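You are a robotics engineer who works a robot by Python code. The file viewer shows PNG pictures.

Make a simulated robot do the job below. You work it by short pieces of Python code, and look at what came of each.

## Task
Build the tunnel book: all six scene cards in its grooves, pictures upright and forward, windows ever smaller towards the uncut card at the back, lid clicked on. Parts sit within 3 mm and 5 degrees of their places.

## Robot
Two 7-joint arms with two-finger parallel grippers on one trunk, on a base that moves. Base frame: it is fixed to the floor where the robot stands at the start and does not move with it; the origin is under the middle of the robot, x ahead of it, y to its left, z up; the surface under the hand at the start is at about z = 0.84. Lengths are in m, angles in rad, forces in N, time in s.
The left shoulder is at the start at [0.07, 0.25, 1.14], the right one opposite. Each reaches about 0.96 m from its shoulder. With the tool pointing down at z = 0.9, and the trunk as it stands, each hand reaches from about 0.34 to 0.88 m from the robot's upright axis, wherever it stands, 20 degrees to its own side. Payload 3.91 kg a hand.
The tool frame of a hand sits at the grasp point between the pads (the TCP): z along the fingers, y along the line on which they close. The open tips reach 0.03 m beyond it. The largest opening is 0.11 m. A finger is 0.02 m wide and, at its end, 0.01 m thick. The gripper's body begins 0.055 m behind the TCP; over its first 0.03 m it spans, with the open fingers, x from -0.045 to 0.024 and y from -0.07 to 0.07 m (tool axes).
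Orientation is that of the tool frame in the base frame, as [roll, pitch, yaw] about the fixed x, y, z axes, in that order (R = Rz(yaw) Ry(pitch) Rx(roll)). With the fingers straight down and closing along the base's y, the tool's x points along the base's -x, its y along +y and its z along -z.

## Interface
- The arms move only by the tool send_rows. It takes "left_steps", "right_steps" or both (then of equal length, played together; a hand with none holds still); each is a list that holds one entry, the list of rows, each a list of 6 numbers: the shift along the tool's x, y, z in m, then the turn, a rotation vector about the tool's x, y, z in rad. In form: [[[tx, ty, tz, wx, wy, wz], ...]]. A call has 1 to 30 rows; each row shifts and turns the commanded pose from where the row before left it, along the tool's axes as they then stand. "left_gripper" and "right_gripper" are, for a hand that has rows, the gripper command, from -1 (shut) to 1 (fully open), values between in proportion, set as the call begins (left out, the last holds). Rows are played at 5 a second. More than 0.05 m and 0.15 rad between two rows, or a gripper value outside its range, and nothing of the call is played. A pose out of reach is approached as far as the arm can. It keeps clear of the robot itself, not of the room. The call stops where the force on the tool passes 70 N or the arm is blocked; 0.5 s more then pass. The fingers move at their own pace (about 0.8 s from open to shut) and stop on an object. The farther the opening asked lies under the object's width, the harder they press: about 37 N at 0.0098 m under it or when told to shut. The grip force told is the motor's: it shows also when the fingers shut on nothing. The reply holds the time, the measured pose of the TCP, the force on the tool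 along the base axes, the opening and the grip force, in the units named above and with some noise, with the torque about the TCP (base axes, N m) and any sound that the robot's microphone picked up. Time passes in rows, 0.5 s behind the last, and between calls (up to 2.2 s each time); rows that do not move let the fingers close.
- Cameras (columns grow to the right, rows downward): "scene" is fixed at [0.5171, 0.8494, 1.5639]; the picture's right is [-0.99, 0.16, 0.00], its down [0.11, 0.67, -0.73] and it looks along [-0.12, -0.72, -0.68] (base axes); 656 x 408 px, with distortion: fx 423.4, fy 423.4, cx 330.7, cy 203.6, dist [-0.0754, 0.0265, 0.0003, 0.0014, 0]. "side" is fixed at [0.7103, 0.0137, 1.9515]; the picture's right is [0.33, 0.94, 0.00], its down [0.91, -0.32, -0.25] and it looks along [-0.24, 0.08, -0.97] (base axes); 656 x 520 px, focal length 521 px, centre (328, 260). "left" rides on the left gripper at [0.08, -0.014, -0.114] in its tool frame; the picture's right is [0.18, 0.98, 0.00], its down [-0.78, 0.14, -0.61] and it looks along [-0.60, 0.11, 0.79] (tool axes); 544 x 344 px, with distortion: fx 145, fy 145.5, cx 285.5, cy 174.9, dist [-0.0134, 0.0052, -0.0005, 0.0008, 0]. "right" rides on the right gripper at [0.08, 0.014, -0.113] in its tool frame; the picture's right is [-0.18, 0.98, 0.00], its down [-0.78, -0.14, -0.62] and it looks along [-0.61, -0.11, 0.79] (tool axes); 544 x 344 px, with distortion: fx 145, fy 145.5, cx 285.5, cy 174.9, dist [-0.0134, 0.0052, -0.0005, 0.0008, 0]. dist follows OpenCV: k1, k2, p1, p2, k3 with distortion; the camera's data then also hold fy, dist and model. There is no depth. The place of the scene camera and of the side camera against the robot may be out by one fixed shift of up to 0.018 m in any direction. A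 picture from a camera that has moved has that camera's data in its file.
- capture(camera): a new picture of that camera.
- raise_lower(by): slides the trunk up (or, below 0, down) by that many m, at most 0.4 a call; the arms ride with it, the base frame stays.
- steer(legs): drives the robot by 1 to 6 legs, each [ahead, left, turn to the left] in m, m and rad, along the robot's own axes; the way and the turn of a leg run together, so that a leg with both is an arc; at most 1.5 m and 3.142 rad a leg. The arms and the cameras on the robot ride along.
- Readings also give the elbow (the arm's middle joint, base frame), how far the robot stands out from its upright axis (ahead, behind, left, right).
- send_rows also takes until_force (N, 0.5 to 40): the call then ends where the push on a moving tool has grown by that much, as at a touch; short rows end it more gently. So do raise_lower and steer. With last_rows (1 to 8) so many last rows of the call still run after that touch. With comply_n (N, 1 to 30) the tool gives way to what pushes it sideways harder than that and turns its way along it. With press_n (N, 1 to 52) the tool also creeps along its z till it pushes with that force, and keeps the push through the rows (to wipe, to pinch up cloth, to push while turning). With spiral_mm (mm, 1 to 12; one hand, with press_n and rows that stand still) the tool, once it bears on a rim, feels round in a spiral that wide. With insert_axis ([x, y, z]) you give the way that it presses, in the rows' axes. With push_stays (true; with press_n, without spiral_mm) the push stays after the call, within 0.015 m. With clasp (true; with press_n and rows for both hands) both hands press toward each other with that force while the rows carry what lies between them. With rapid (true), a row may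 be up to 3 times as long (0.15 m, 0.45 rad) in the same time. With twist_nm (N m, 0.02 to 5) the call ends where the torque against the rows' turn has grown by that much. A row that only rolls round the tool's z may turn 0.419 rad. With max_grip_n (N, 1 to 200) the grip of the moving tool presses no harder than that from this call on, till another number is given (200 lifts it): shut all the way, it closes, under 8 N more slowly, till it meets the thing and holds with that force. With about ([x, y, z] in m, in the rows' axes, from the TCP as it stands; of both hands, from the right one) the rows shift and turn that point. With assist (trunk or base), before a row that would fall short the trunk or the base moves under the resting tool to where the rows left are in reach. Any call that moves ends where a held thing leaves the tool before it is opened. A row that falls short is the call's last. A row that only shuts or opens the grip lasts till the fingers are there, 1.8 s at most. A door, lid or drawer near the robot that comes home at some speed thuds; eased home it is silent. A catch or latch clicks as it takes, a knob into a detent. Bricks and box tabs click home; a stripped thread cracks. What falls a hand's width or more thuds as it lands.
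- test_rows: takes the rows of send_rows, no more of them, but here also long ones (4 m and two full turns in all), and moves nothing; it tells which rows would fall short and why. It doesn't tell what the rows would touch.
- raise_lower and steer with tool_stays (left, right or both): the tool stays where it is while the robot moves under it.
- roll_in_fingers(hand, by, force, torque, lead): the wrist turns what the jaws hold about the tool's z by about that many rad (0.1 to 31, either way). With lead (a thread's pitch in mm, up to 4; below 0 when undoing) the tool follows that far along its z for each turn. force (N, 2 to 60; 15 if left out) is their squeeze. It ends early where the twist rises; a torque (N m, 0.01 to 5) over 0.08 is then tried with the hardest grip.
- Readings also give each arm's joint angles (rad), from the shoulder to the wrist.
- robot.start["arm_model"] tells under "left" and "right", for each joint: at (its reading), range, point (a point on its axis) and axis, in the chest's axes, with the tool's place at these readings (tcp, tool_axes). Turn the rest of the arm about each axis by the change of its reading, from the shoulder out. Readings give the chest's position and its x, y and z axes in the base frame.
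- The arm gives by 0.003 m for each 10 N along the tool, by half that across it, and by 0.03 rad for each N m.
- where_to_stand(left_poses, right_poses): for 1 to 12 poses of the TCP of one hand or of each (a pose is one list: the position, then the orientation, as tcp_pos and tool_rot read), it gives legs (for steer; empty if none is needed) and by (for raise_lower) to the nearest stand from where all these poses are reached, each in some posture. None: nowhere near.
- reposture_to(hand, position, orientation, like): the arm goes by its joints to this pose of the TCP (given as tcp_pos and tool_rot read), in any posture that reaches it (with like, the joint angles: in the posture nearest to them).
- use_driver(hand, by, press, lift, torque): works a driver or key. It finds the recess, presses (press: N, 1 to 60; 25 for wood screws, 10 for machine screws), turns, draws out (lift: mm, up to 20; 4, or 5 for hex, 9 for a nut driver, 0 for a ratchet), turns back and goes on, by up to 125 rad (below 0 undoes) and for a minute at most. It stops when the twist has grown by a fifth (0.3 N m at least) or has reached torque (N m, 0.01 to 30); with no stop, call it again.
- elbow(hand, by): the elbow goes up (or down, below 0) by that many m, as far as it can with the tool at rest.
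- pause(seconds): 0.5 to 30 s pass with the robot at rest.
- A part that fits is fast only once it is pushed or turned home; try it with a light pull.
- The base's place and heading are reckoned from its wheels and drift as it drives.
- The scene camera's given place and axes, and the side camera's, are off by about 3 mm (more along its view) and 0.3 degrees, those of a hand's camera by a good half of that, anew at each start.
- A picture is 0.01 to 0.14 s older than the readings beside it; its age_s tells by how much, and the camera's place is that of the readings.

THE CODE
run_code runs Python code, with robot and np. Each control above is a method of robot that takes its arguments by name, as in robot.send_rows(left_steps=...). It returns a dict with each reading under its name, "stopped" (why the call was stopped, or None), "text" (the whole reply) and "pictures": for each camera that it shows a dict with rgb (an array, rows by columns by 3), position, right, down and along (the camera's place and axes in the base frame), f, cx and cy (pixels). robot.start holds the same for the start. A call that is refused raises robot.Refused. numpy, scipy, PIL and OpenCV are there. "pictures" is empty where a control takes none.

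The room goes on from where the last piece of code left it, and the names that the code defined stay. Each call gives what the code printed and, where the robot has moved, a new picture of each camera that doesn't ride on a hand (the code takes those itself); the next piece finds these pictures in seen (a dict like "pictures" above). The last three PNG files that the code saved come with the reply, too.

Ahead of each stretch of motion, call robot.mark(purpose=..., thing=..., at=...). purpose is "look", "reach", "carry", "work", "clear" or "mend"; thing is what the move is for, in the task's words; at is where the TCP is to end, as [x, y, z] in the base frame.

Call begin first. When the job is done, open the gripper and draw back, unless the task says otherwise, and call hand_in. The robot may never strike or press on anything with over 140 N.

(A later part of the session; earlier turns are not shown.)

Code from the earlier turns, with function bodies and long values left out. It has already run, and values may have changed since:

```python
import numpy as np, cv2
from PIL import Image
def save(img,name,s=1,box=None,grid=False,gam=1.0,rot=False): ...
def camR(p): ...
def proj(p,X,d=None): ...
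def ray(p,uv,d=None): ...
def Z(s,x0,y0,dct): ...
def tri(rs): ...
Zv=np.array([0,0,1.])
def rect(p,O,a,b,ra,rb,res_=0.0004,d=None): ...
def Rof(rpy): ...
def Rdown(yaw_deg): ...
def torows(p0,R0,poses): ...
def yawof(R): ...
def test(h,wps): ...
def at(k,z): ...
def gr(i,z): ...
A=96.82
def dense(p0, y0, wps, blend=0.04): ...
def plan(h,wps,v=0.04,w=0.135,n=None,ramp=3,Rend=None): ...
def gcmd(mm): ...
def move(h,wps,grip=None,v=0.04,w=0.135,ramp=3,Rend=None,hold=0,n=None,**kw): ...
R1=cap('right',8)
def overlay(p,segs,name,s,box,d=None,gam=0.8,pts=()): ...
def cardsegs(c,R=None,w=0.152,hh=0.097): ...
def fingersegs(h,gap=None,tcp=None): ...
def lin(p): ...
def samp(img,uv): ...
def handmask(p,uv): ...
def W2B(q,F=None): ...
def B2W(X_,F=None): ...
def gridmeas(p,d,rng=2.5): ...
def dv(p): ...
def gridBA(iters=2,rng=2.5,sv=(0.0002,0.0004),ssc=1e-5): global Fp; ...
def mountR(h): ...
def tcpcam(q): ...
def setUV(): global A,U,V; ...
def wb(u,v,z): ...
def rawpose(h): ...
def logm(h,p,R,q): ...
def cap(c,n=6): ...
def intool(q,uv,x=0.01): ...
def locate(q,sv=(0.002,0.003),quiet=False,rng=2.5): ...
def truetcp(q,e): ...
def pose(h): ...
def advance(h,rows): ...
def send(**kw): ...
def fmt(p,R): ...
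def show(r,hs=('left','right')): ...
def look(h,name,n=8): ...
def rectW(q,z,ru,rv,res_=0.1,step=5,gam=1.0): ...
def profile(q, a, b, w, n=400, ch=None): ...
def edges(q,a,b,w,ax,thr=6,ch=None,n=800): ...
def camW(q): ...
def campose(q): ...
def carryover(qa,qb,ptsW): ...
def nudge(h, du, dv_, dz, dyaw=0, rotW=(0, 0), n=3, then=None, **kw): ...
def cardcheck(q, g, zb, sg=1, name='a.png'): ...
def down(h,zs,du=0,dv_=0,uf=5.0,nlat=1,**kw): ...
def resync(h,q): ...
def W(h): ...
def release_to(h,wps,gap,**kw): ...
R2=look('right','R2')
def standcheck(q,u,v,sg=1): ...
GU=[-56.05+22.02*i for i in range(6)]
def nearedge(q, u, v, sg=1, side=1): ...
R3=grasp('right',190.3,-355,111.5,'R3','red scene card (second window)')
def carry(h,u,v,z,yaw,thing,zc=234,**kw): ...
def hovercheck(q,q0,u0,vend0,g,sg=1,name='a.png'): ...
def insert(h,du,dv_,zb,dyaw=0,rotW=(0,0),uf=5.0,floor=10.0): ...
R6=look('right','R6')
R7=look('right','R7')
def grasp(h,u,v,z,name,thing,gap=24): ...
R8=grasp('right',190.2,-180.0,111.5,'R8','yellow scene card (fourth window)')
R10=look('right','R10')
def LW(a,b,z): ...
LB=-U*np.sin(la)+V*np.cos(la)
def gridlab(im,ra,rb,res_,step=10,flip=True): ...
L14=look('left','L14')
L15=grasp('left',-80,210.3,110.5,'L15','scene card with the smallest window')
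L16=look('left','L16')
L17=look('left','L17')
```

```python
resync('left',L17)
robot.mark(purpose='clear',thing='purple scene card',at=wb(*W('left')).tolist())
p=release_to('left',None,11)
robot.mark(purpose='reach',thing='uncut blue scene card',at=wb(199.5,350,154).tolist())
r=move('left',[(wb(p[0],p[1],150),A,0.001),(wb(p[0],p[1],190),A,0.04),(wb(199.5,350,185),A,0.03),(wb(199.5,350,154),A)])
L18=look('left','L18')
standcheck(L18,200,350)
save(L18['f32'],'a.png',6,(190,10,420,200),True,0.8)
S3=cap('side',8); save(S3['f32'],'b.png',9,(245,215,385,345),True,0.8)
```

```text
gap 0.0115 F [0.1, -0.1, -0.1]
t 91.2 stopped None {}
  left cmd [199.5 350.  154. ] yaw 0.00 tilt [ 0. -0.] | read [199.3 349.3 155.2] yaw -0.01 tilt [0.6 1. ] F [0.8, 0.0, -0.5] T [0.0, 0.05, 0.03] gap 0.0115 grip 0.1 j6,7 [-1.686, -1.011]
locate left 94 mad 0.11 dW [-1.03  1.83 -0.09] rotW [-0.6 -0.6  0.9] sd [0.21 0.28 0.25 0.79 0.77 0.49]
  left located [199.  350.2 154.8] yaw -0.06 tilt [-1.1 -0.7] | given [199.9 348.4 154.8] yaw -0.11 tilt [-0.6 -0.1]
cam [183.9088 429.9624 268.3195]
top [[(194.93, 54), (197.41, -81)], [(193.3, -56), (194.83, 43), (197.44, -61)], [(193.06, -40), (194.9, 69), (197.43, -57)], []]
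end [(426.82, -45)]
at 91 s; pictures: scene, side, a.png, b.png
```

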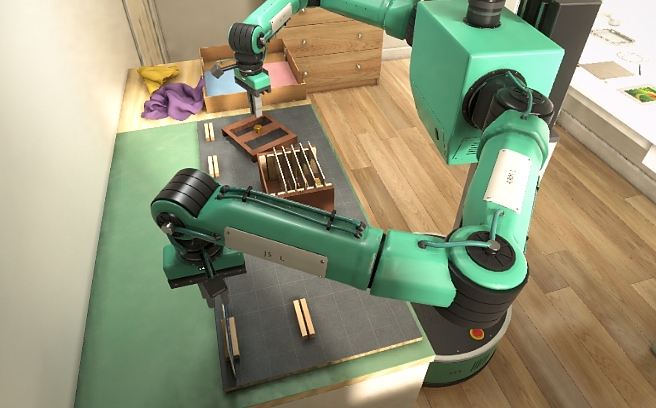

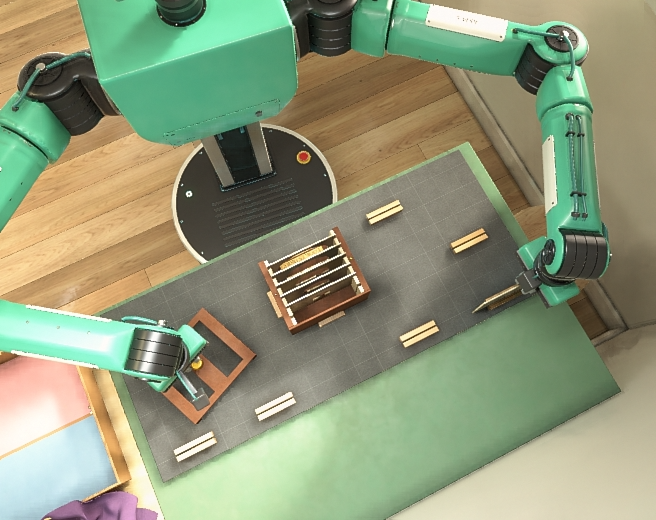

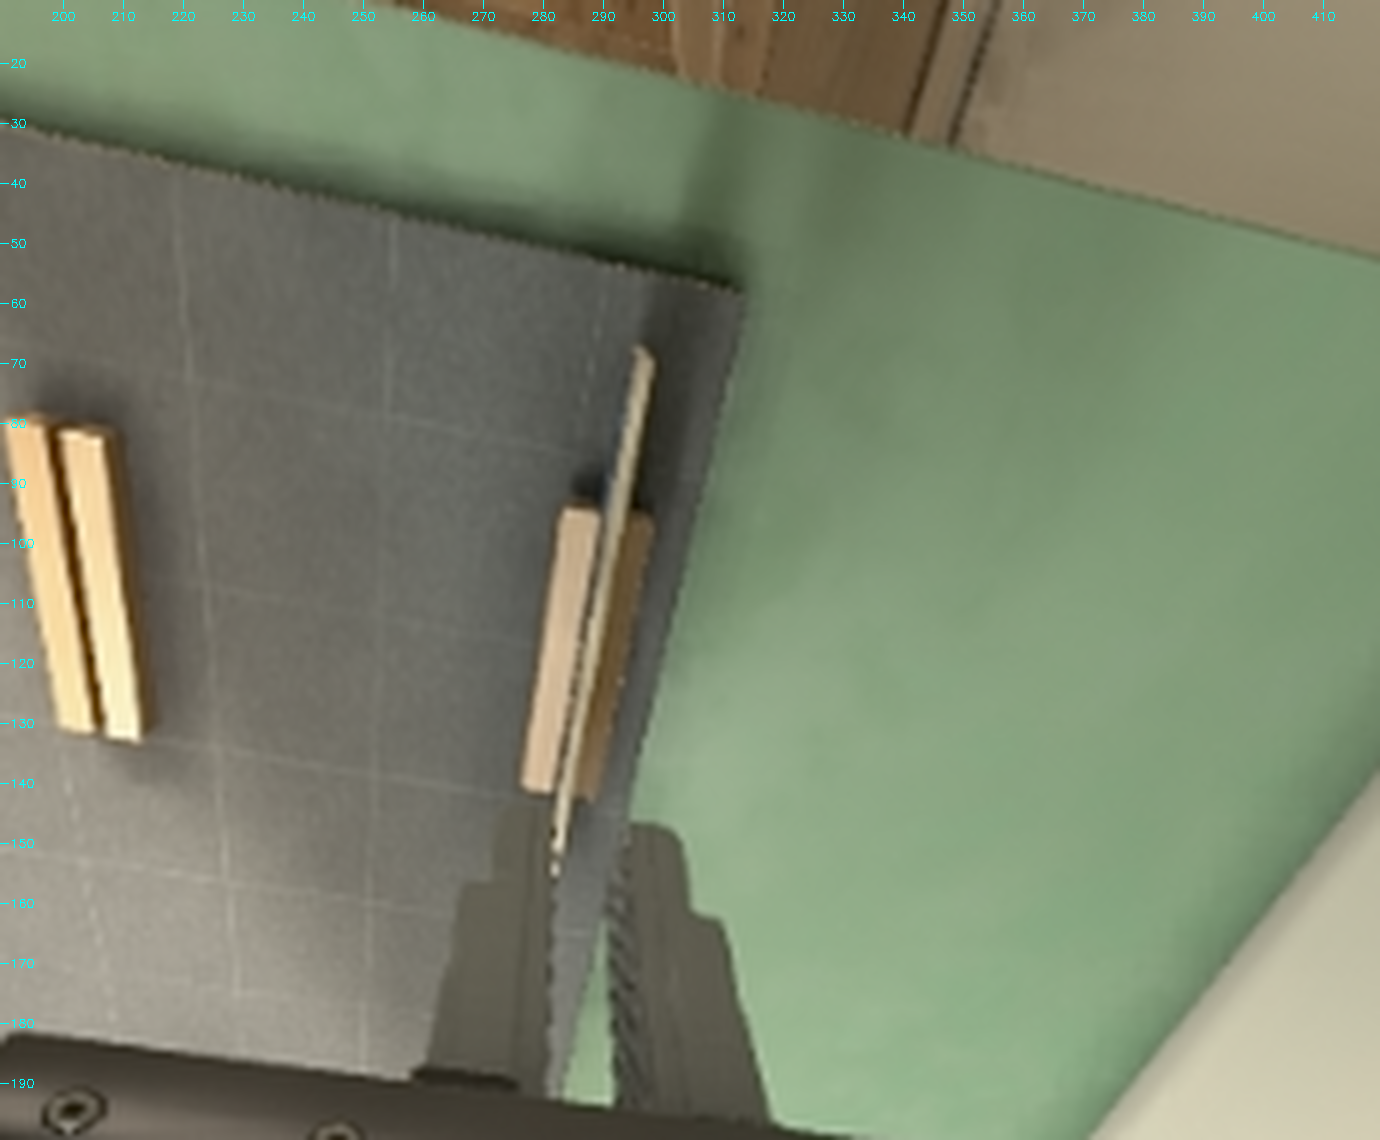

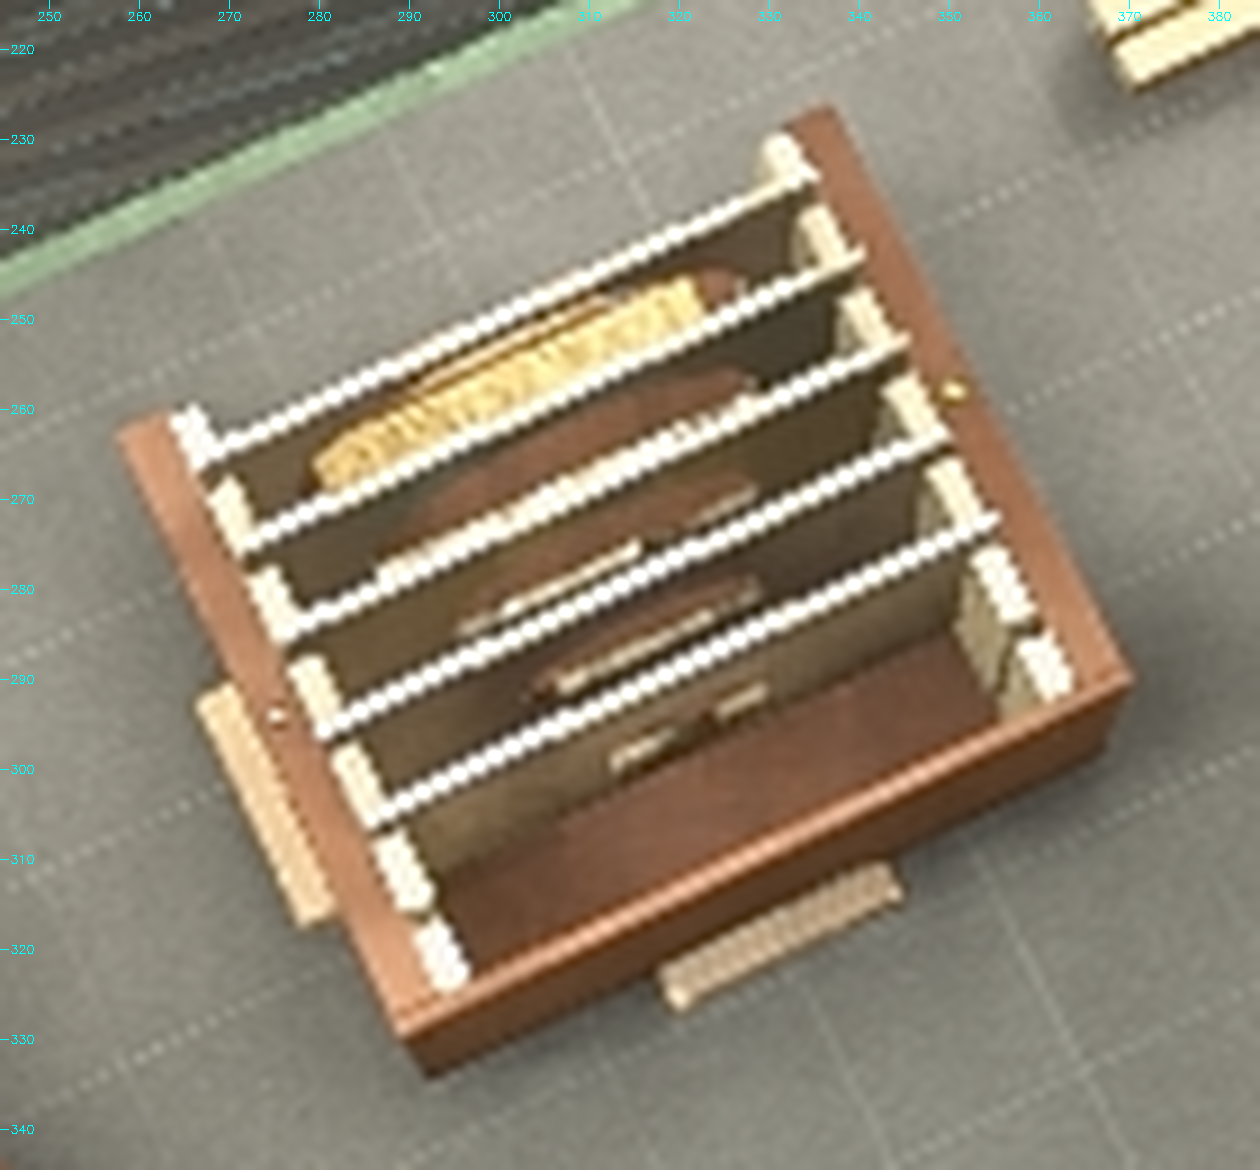

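```python
resync('left',L18)
L19=grasp('left',199.8,350.3,111.5,'L19','uncut blue scene card')
nearedge(L19,200,350,1,1)
overlay(L19,[],'a.png',7,(230,40,350,200));
```

```text
t 93.0 stopped None {}
  left cmd [199.8 350.3 111.5] yaw -0.00 tilt [-0. -0.] | read [199.9 348.8 111.2] yaw -0.01 tilt [ 0.6 -1. ] F [0.2, 0.4, -0.8] T [-0.02, 0.05, 0.01] gap 0.0244 grip 0.1 j6,7 [-1.614, -1.007]
t 93.6 stopped None {'left_mean force': [0.28, 0.23, -0.03], 'right_mean force': [0.39, 0.07, -0.22]}
  left cmd [199.8 350.3 111.5] yaw -0.00 tilt [-0. -0.] | read [200.  348.5 110.8] yaw -0.01 tilt [ 0.6 -1. ] F [2.2, -0.3, -0.1] T [0.04, -0.12, -0.03] gap 0.0014 grip 36.5 j6,7 [-1.613, -1.007]
locate left 86 mad 0.09 dW [ 0.45  1.03 -0.97] rotW [-0.3  0.2  0.5] sd [0.14 0.22 0.21 0.76 0.63 0.42]
  left located [198.7 348.6 110.5] yaw -0.06 tilt [-0.1 -0.7] | given [198.2 347.6 111.5] yaw -0.09 tilt [-0.3 -0.3]
cam [183.7878 428.3436 224.0418]
near [(10, [(425.68, -42)]), (30, [(422.27, 32), (423.35, -32), (425.84, -57)]), (50, [(424.69, 31), (425.8, -62)]), (70, [(424.87, 36), (425.81, -70)]), (88, [(425.58, -94)])]
top [[(196.88, -31), (197.97, 55), (200.56, -77)], [(196.74, -27), (197.93, 58), (200.56, -77)], [(196.72, -29), (197.97, 52), (200.51, -63)]]
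at 94 s; pictures: scene, side, a.png
```

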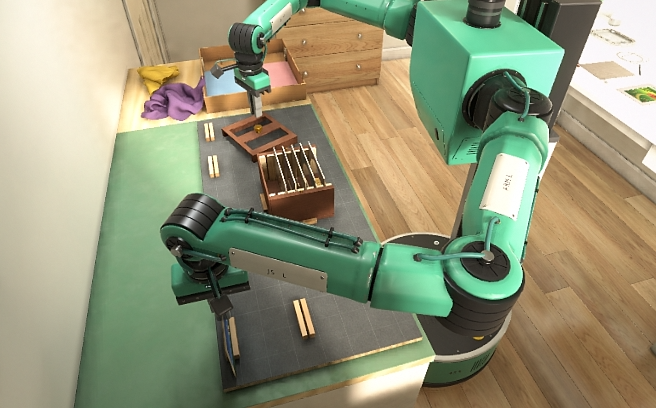

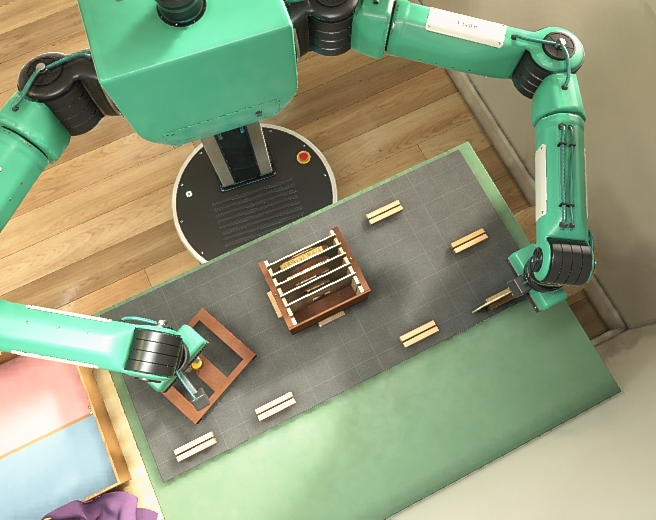

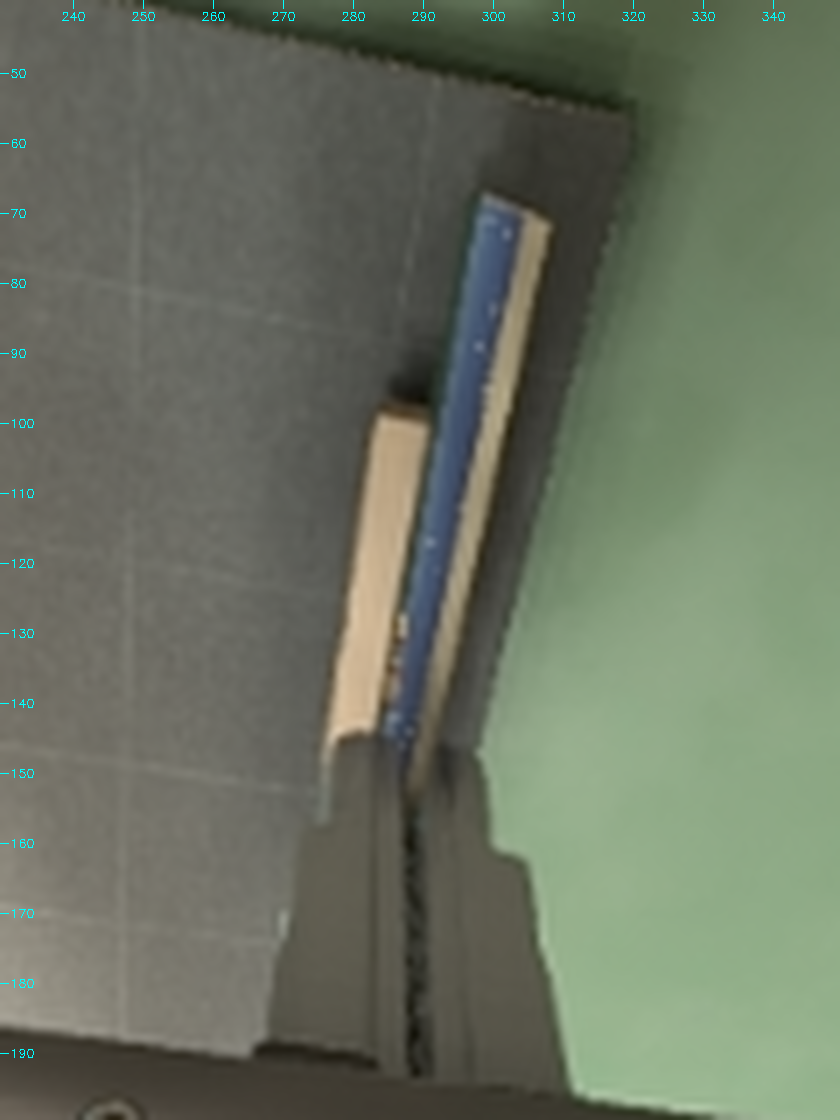

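```python
r=carry('left',GU[5]+0.3,-0.5,206.5,A,'uncut scene card into the back groove')
L20=look('left','L20')
hovercheck(L20,L19,199.3,425.6,GU[5])
save(L20['f32'],'b.png',6,(170,10,400,200),True,0.8)
```

```text
t 98.1 stopped None {}
  left cmd [ 54.3  -0.5 206.5] yaw -0.00 tilt [0. 0.] | read [ 55.4   1.  206. ] yaw 0.05 tilt [2.6 2. ] F [0.0, -0.2, 0.4] T [0.02, -0.04, 0.02] gap 0.0014 grip 36.8 j6,7 [-1.71, -0.133]
locate left 57 mad 0.17 dW [ 0.05 -1.29  0.89] rotW [ 0.4 -0.6 -0.1] sd [0.37 0.34 0.22 1.09 0.87 0.72]
  left located [ 55.   -1.  205.4] yaw -0.06 tilt [2.4 1.3] | given [ 54.9   0.3 204.5] yaw -0.05 tilt [3.  0.9]
card bottom z 96.1
cam [ 40.395   78.5768 319.0976]
top 65 [(53.19, -31), (54.26, 69), (56.71, -70), (57.85, 32)]
top 50 [(52.96, -27), (54.22, 79), (56.78, -86), (58.01, 22)]
top 35 [(52.84, -35), (54.19, 136), (56.78, -126)]
sill 50 [(55.17, 34)]
sill 35 [(55.07, 28)]
sill 10 [(54.59, 34)]
sill -10 [(54.74, 29)]
mouths [(-71.39, 87), (-62.98, -86), (-52.57, 104), (-38.75, -99), (-30.94, 104), (-15.32, -110), (-8.91, 98), (9.31, -106), (13.32, 81), (29.34, -70), (31.14, 60), (33.34, -76), (35.34, 48), (51.36, -95), (52.97, 42), (54.57, -42), (56.97, 45)]
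wall [[(76.37, -140)], [(76.38, -127)], [(76.32, -128)], [(76.26, -112)], [(76.19, -100)]]
carried over (near bottom, near top, far bottom):
 [[ 55.35  76.27  96.01]
 [ 55.6   76.07 194.51]
 [ 55.35 -75.53  95.72]]
at 98 s; pictures: scene, side, a.png, b.png
```

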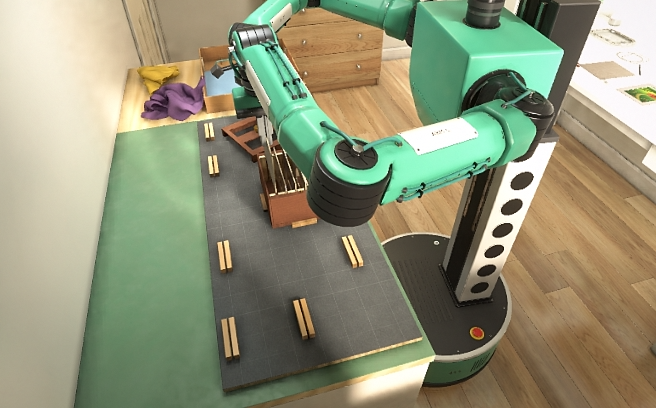

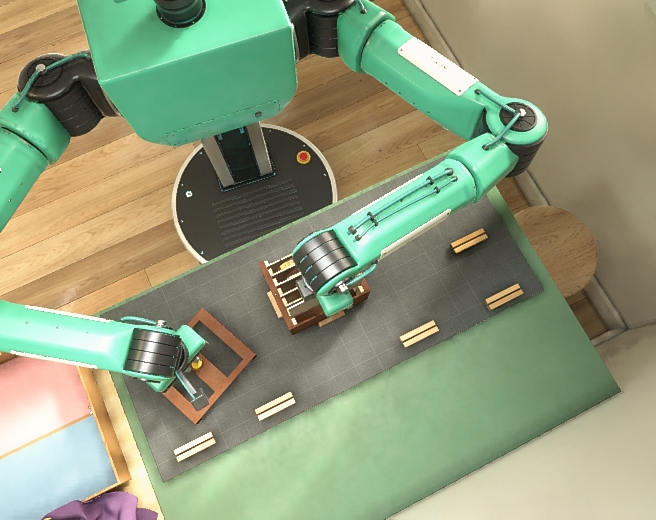

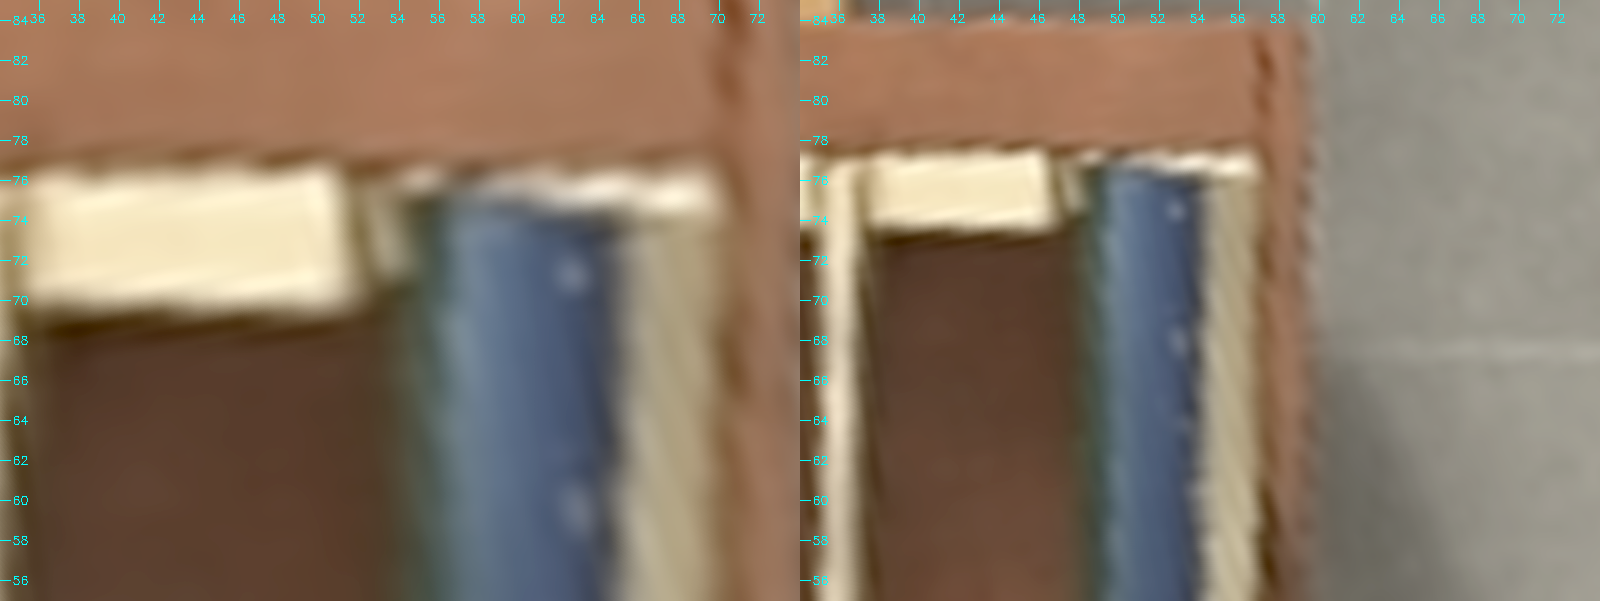

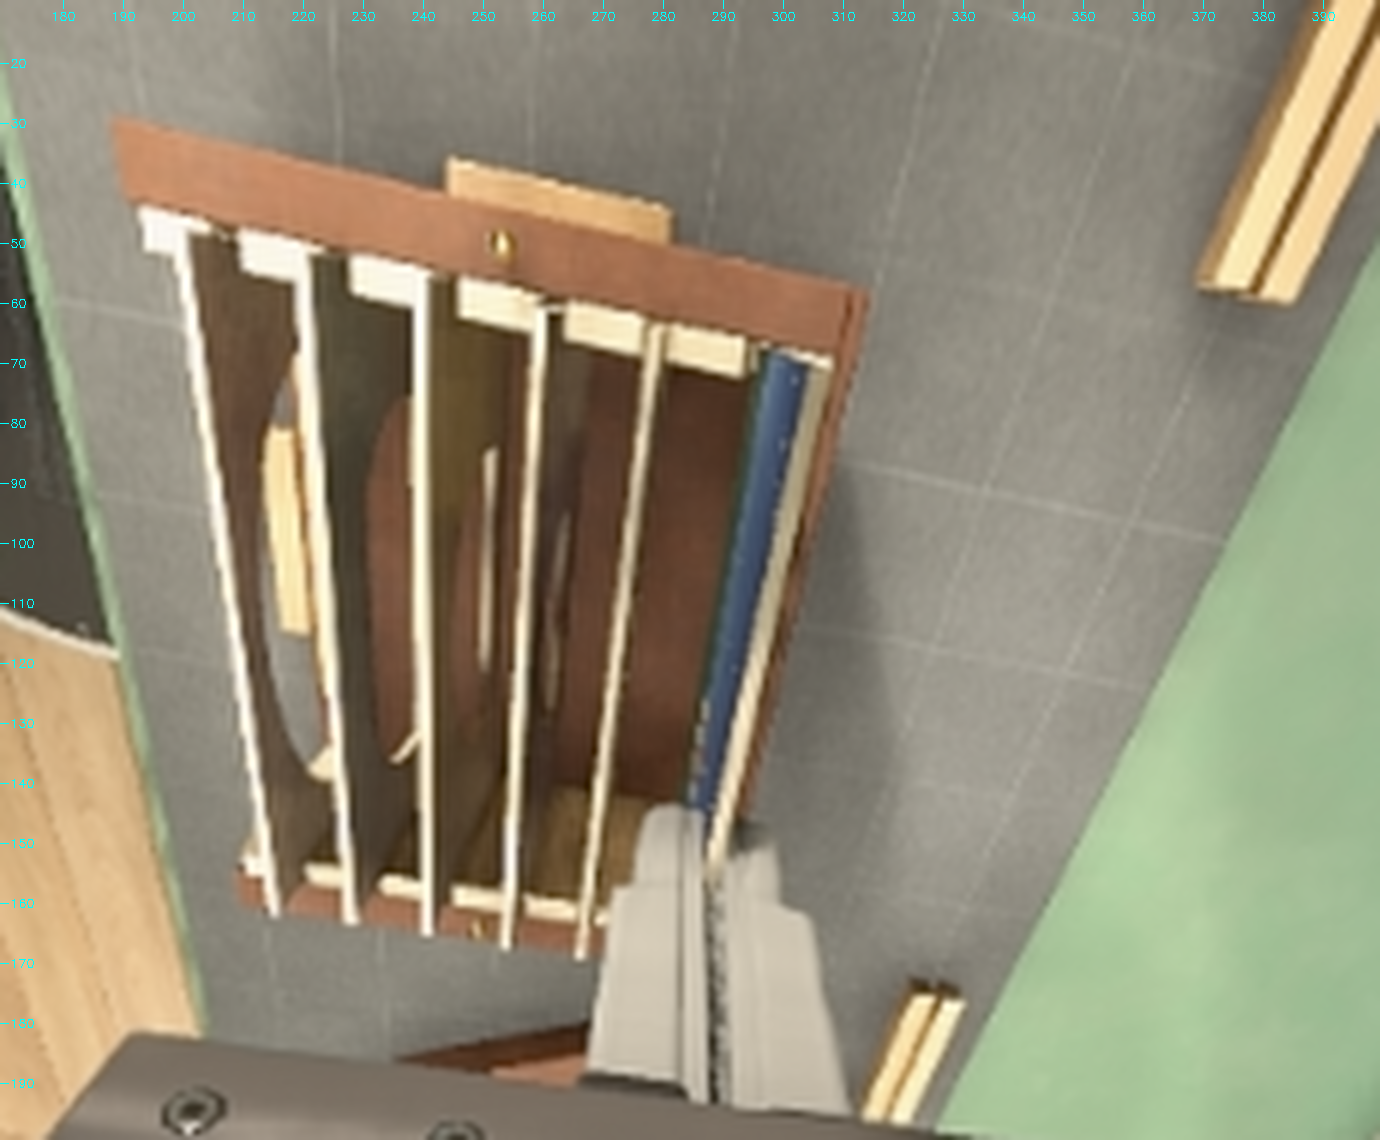

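```python
r=insert('left',-1.0,-0.9,96.1,uf=7.0)
L21=look('left','L21')
hovercheck(L21,L19,199.3,425.6,GU[5],name='c.png')
save(L21['f32'],'b.png',6,(130,10,360,200),True,0.8)
```

```text
rows 19 went down 84.7; floor expected at 86.1
t 104.4 stopped stopped in row 19 (left hand): the force on the tool changed by as much as was asked; the commanded pose now lies on the row's line, as far along as the tool got {}
  left cmd [ 53.3  -1.4 121.8] yaw -0.00 tilt [0. 0.] | read [ 55.7  -2.2 121.3] yaw 0.05 tilt [ 2.6 -0. ] F [0.0, -0.4, -0.2] T [-0.02, 0.0, 0.06] gap 0.0014 grip 37.2 j6,7 [-1.604, -0.122]
locate left 39 mad 0.13 dW [0.06 1.33 0.75] rotW [ 0.3 -0.1 -1. ] sd [0.34 0.32 0.29 1.16 1.23 1.  ]
  left located [ 54.   -2.5 120.4] yaw -0.08 tilt [ 1.3 -0.3] | given [ 54.   -3.9 119.7] yaw -0.02 tilt [ 1.4 -0.6]
card bottom z 10.9
cam [ 39.2248  77.2121 233.9572]
top 65 [(52.15, -23), (53.23, 97), (55.88, -104)]
top 50 [(52.01, -21), (53.21, 93), (55.82, -93)]
top 35 [(53.21, 102), (55.73, -69), (57.41, -26)]
sill 50 []
sill 35 []
sill 10 []
sill -10 [(51.84, -23)]
mouths [(-74.79, 103), (-73.39, -46), (-71.79, 106), (-68.79, -144), (-52.17, 200), (-43.55, -168), (-30.34, 190), (-18.32, -189), (-8.51, 158), (7.51, -101), (13.72, 46), (33.34, -82), (34.34, 82), (35.94, -43), (55.57, 54), (70.19, -84), (75.19, 61)]
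wall [[(74.28, 237), (76.38, -247), (77.21, 73)], [(74.89, 86), (76.33, -230), (77.21, 53)], [(76.38, -252), (77.23, 62)], [(75.38, 47), (76.26, -149), (77.13, 46)], [(76.17, -101)]]
carried over (near bottom, near top, far bottom):
 [[ 54.44  74.53  10.89]
 [ 54.57  74.5  109.39]
 [ 54.37 -77.27  10.84]]
at 104 s; pictures: scene, side, c.png, b.png
```

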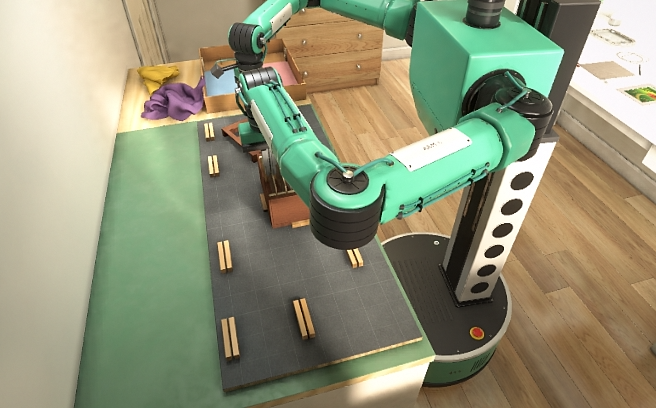

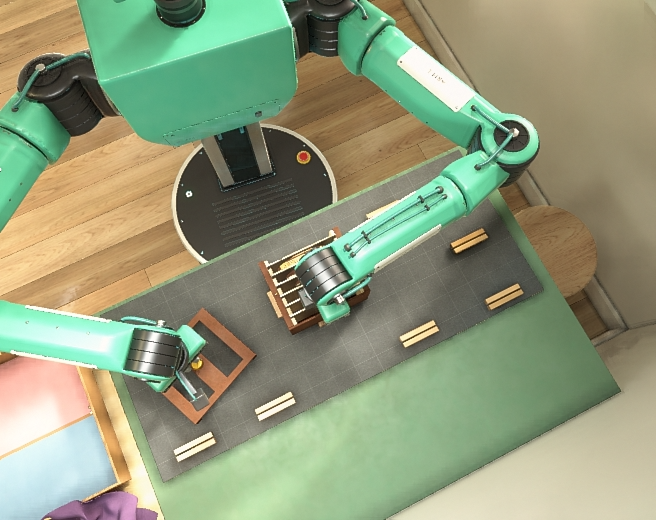

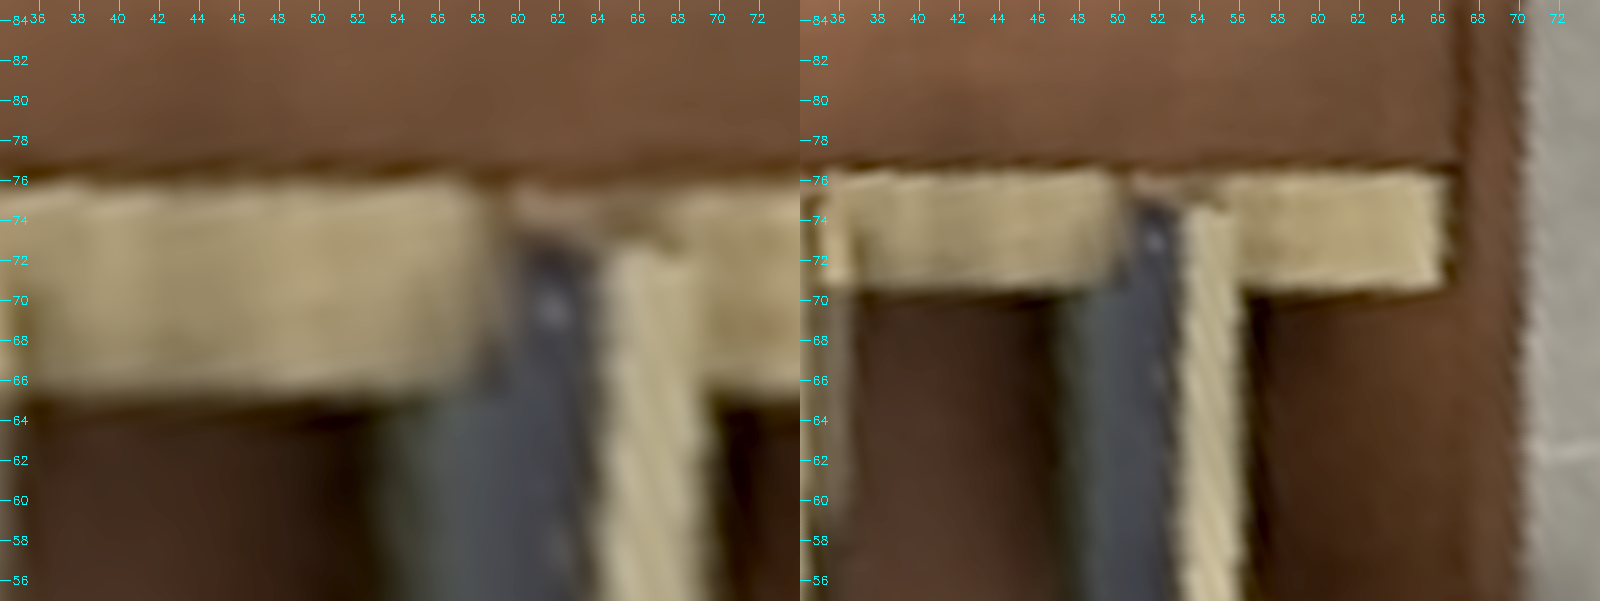

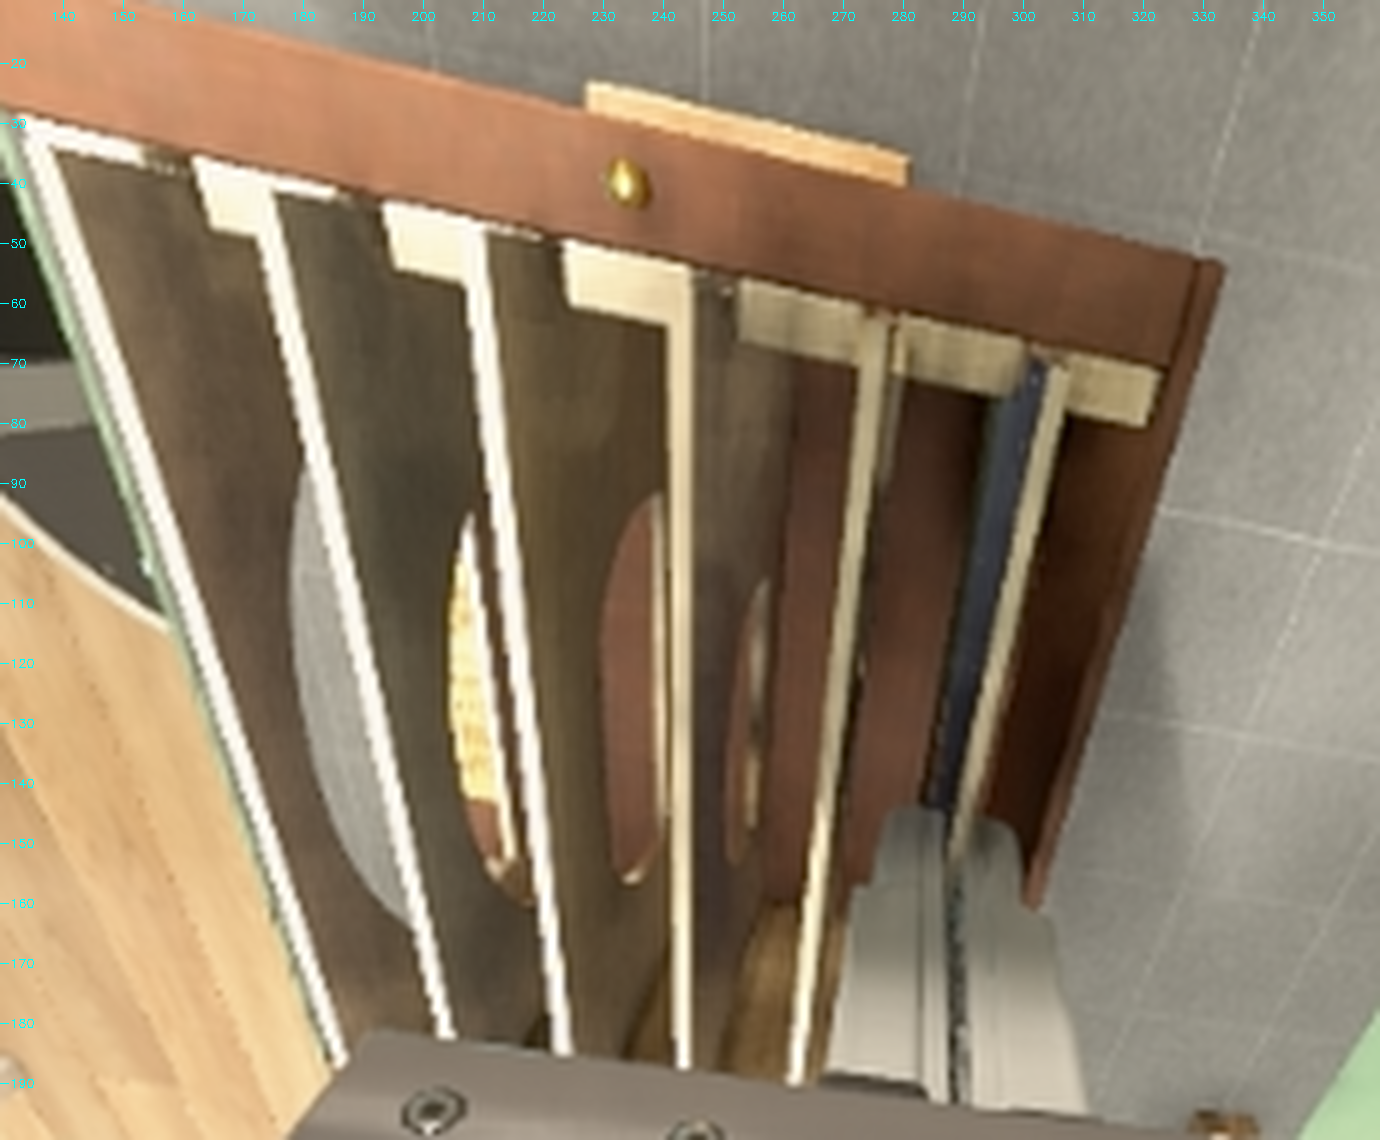

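```python
a=rectW(L21,108.5,(-66,72),(66,84),0.075,2,0.8); b=rectW(L17,108.5,(-66,72),(66,84),0.075,2,0.8); c=rectW(R10,108.5,(-66,72),(-84,-66),0.075,2,0.8); d=rectW(L20,108.5,(-66,72),(66,84),0.075,2,0.8)
Image.fromarray(np.vstack([a,b,d,c])).save('a.png')
for q in (L21,L17):
    print('cam',camW(q))
    for i in range(5):
        print(i,[edges(q,(GU[i]+1.2,72,z),(GU[i]+1.2,80,z),(0,0,2),1,25,2) for z in(100,105)])
print('R10',camW(R10))
for i in range(3): print(i,[edges(R10,(GU[i]+1.2,-80,z),(GU[i]+1.2,-72,z),(0,0,2),1,25,2) for z in(100,105)])
R12=look('right','R12')
def ledge(q,a,b,w,ax,z=24.5,thr=6,ch=None):
    t,pr=profile(q,LW(*a),LW(*b),LW(*w)-LW(0,0,0),600,ch); x=a[ax]+t*(b[ax]-a[ax]); g=np.gradient(pr,x)
    return [(round(float(x[i]),2),int(g[i])) for i in range(1,599) if abs(g[i])>thr and abs(g[i])>=abs(g[i-1]) and abs(g[i])>abs(g[i+1])]
for q,nm in((R6,'R6'),(R7,'R7'),(R8,'R8')):
    print(nm,[ledge(q,(74.7,70,z),(74.7,95,z),(0,0,3),1,thr=2,ch=2) for z in(5,12)],ledge(q,(68,80,24.5),(68,95,24.5),(4,0,0),1,thr=8,ch=0))
for q,nm in((R1,'R1'),(R2,'R2'),(R3,'R3')):
    print(nm,[ledge(q,(74.7,-95,z),(74.7,-70,z),(0,0,3),1,thr=2,ch=2) for z in(5,12)],ledge(q,(68,-95,24.5),(68,-80,24.5),(4,0,0),1,thr=8,ch=0))
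ims=[gridlab(rect(q,wb(*LW(74.7,0,0)),LB,-Zv,(b0/1e3,b0/1e3+.04),(-.032,.006),.00008,dv(q)).copy(),(b0,b0+40),(-6,32),.08,5) for q,b0 in ((R7,60),(R8,60),(R3,-100))]
Image.fromarray((255*(np.hstack(ims)/255.)**0.55).astype(np.uint8)).save('b.png')
```

```text
cam [ 39.2248  77.2121 233.9572]
0 [[(73.7, -29), (74.55, 264), (76.42, -248), (77.2, 49)], [(73.82, -32), (74.57, 279), (75.74, 29), (76.45, -291), (77.22, 84)]]
1 [[(75.26, 250), (76.42, -264), (77.28, 60)], [(74.42, -25), (75.26, 305), (76.44, -218), (77.32, 47)]]
2 [[(75.76, 144), (76.46, -144), (77.14, 56)], [(75.65, 165), (76.54, -177), (77.21, 82)]]
3 [[(75.7, 62), (76.36, -93), (77.02, 63)], [(74.72, -25), (75.56, 62), (76.26, -126), (77.08, 58)]]
4 [[(76.15, -56)], [(74.98, -32), (76.23, -51)]]
cam [ 17.0985  79.6887 233.2665]
0 [[(74.62, 253), (76.68, -245), (77.44, 70)], [(74.54, 201), (76.71, -218), (77.53, 51)]]
1 [[(74.46, -33), (75.35, 166), (76.53, -145), (77.47, 45)], [(74.33, -50), (75.1, 251), (76.62, -287), (77.38, 43)]]
2 [[(74.8, -32), (75.54, 133), (76.36, -92), (77.33, 56)], [(74.8, -27), (75.6, 130), (76.6, -159), (77.3, 93)]]
3 [[(73.93, -64), (75.29, -26), (76.32, -37), (77.15, 36)], [(74.12, -73), (75.38, -35), (76.44, -34), (77.22, 35)]]
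4 [[(74.57, 50), (75.44, -130)], [(75.56, -120)]]
R10 [ -2.4326 -82.9382 235.2903]
0 [[(-77.25, 99), (-76.26, -83)], [(-77.17, 191), (-76.41, -109)]]
1 [[(-77.23, -35), (-75.97, 47), (-75.13, -29)], [(-77.24, 59), (-75.41, 61)]]
2 [[(-77.37, -67), (-76.55, 29), (-74.26, 184)], [(-77.51, -77), (-76.58, 33), (-74.61, 193)]]
locate right 68 mad 0.14 dW [-1.81  2.55  0.73] rotW [-2.4  2.2 -0.7] sd [0.21 0.2  0.12 0.85 0.67 0.5 ]
  right located [  46.1 -285.4  112.7] yaw -65.85 tilt [-4. -5.] | given [  48.2 -287.8  111.8] yaw -65.81 tilt [-2.7 -2. ]
R6 [[(76.8, -12), (88.49, 27), (92.37, 2)], [(73.46, -4), (89.07, 27), (93.29, 3)]] [(88.34, -46), (90.49, 12)]
R7 [[(76.93, -12), (88.41, 29), (92.37, 2)], [(73.51, -5), (89.12, 25), (91.87, 4)]] [(88.39, -47), (90.57, 15)]
R8 [[(76.76, -13), (88.61, 37), (90.87, -2), (93.62, 2)], [(73.76, -5), (77.1, 2), (87.15, -2), (89.28, 33), (92.16, 2), (93.62, 2)]] [(88.54, -58), (90.54, 27)]
R1 [[(-92.54, 2), (-89.12, -18), (-86.28, 2), (-83.56, -4), (-77.89, 13), (-75.97, -10), (-73.55, 3)], [(-89.07, -21), (-79.85, 2), (-78.43, -2), (-76.68, 11), (-72.8, 3)]] [(-89.62, 42)]
R2 [[(-92.25, 4), (-89.24, -18), (-86.07, -5), (-82.27, 2), (-80.18, -7), (-77.72, 10), (-70.08, 2)], [(-88.99, -19), (-78.85, -2), (-76.68, 13)]] [(-89.79, 41)]
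R3 [[(-92.33, 3), (-89.57, -21), (-82.65, -2), (-77.22, 11), (-75.18, -4), (-72.84, 5), (-70.25, -2)], [(-89.49, -22), (-79.52, 2), (-76.34, 5), (-73.55, 2)]] [(-89.69, 44)]
at 104 s; pictures: a.png, b.png
```

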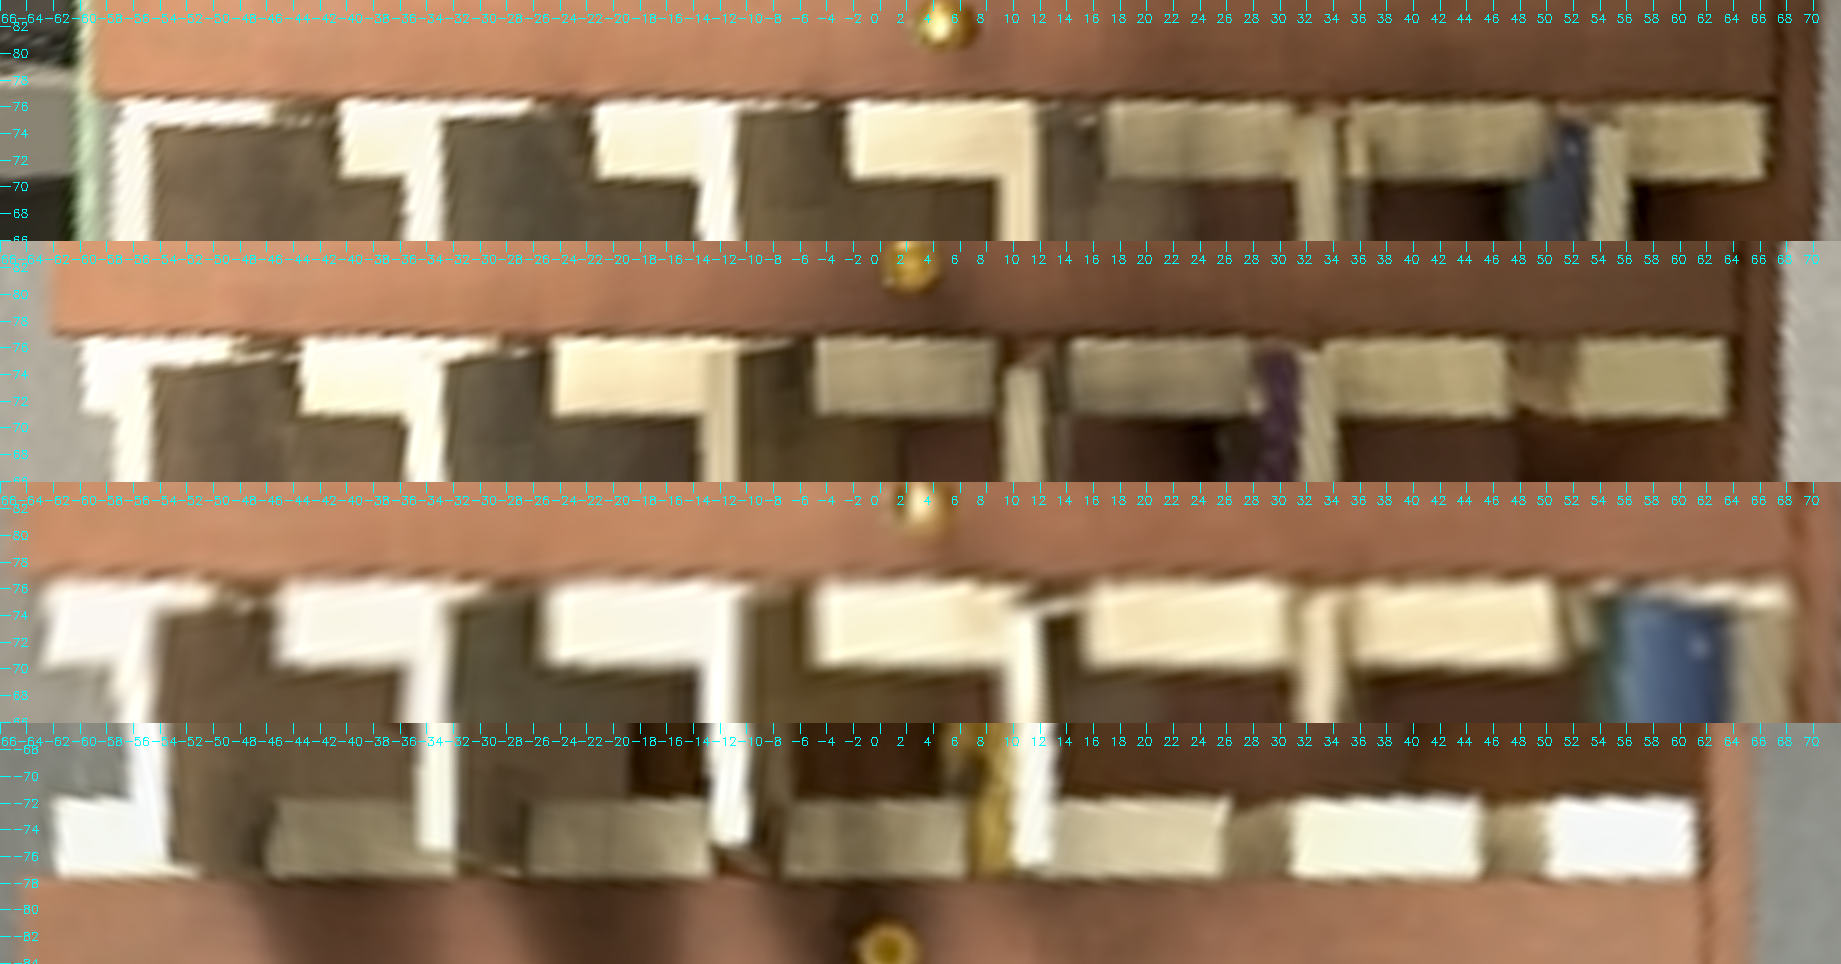

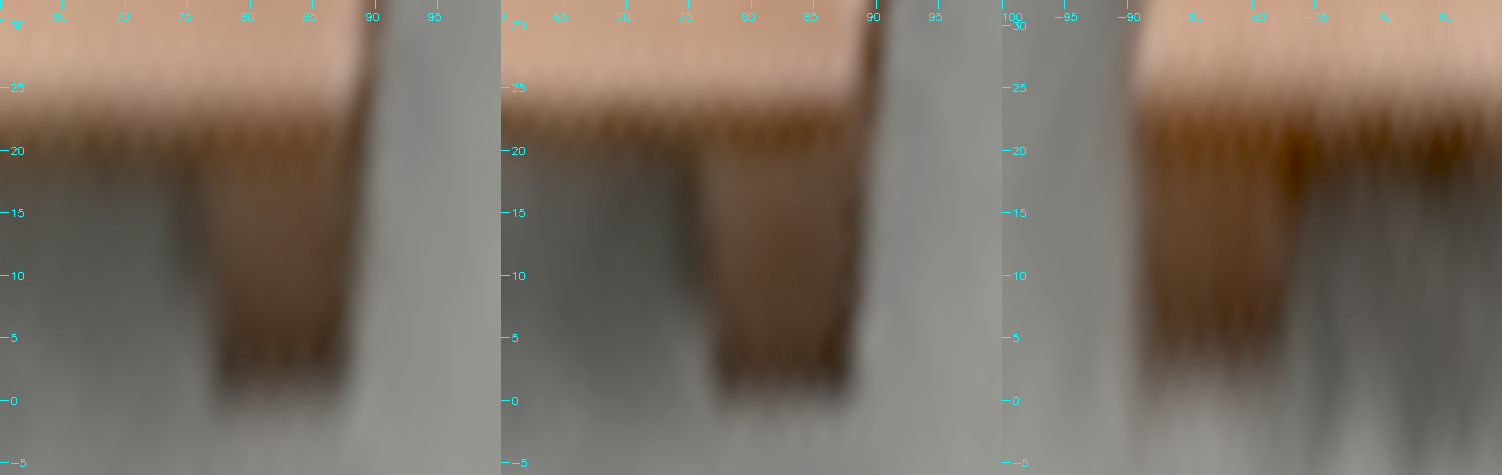

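```python
resync('left',L21)
park=np.array([0.405,0.35,1.09])
robot.mark(purpose='clear',thing='uncut scene card',at=park.tolist())
p=release_to('left',None,10)
r=move('left',[(wb(p[0],p[1],165),A)],v=0.03,ramp=2)
r=move('left',[(wb(p[0]-15,p[1]+40,215),A+8,0.05),(park,180)],grip=110)
L22=look('left','L22')
save(L22['f32'],'a.png',6,(60,30,260,200),True,0.8)
S5=cap('side',8); save(S5['f32'],'b.png',9,(245,215,385,345),True,0.8)
C5=cap('scene',8); save(C5['f32'],'c.png',10,(240,125,350,235),True,0.8)
```

```text
gap 0.0102 F [-0.4, 0.3, 0.5]
t 106.3 stopped None {}
  left cmd [ 54.   -2.5 165. ] yaw -0.00 tilt [ 0. -0.] | read [ 56.6  -1.7 163.3] yaw 0.05 tilt [2.6 2. ] F [0.1, -0.8, 0.5] T [-0.01, 0.0, 0.0] gap 0.0102 grip 0.1 j6,7 [-1.665, -0.126]
t 110.3 stopped None {}
  left cmd [-45.6 286.1 237.4] yaw 83.16 tilt [0. 0.] | read [-47.4 285.2 238. ] yaw 83.54 tilt [2.6 5. ] F [-0.4, 0.4, 0.2] T [-0.01, -0.01, 0.01] gap 0.1097 grip 0.1 j6,7 [-1.838, 0.979]
locate left 121 mad 0.19 dW [-1.21 -0.42  1.16] rotW [ 2.4  0.1 -1.1] sd [0.24 0.37 0.2  1.02 0.52 0.34]
  left located [-48.2 284.6 238. ] yaw 83.43 tilt [3.4 3.8] | given [-47.  284.9 236.9] yaw 83.49 tilt [5.8 3.4]
at 110 s; pictures: scene, side, a.png, b.png, c.png
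```

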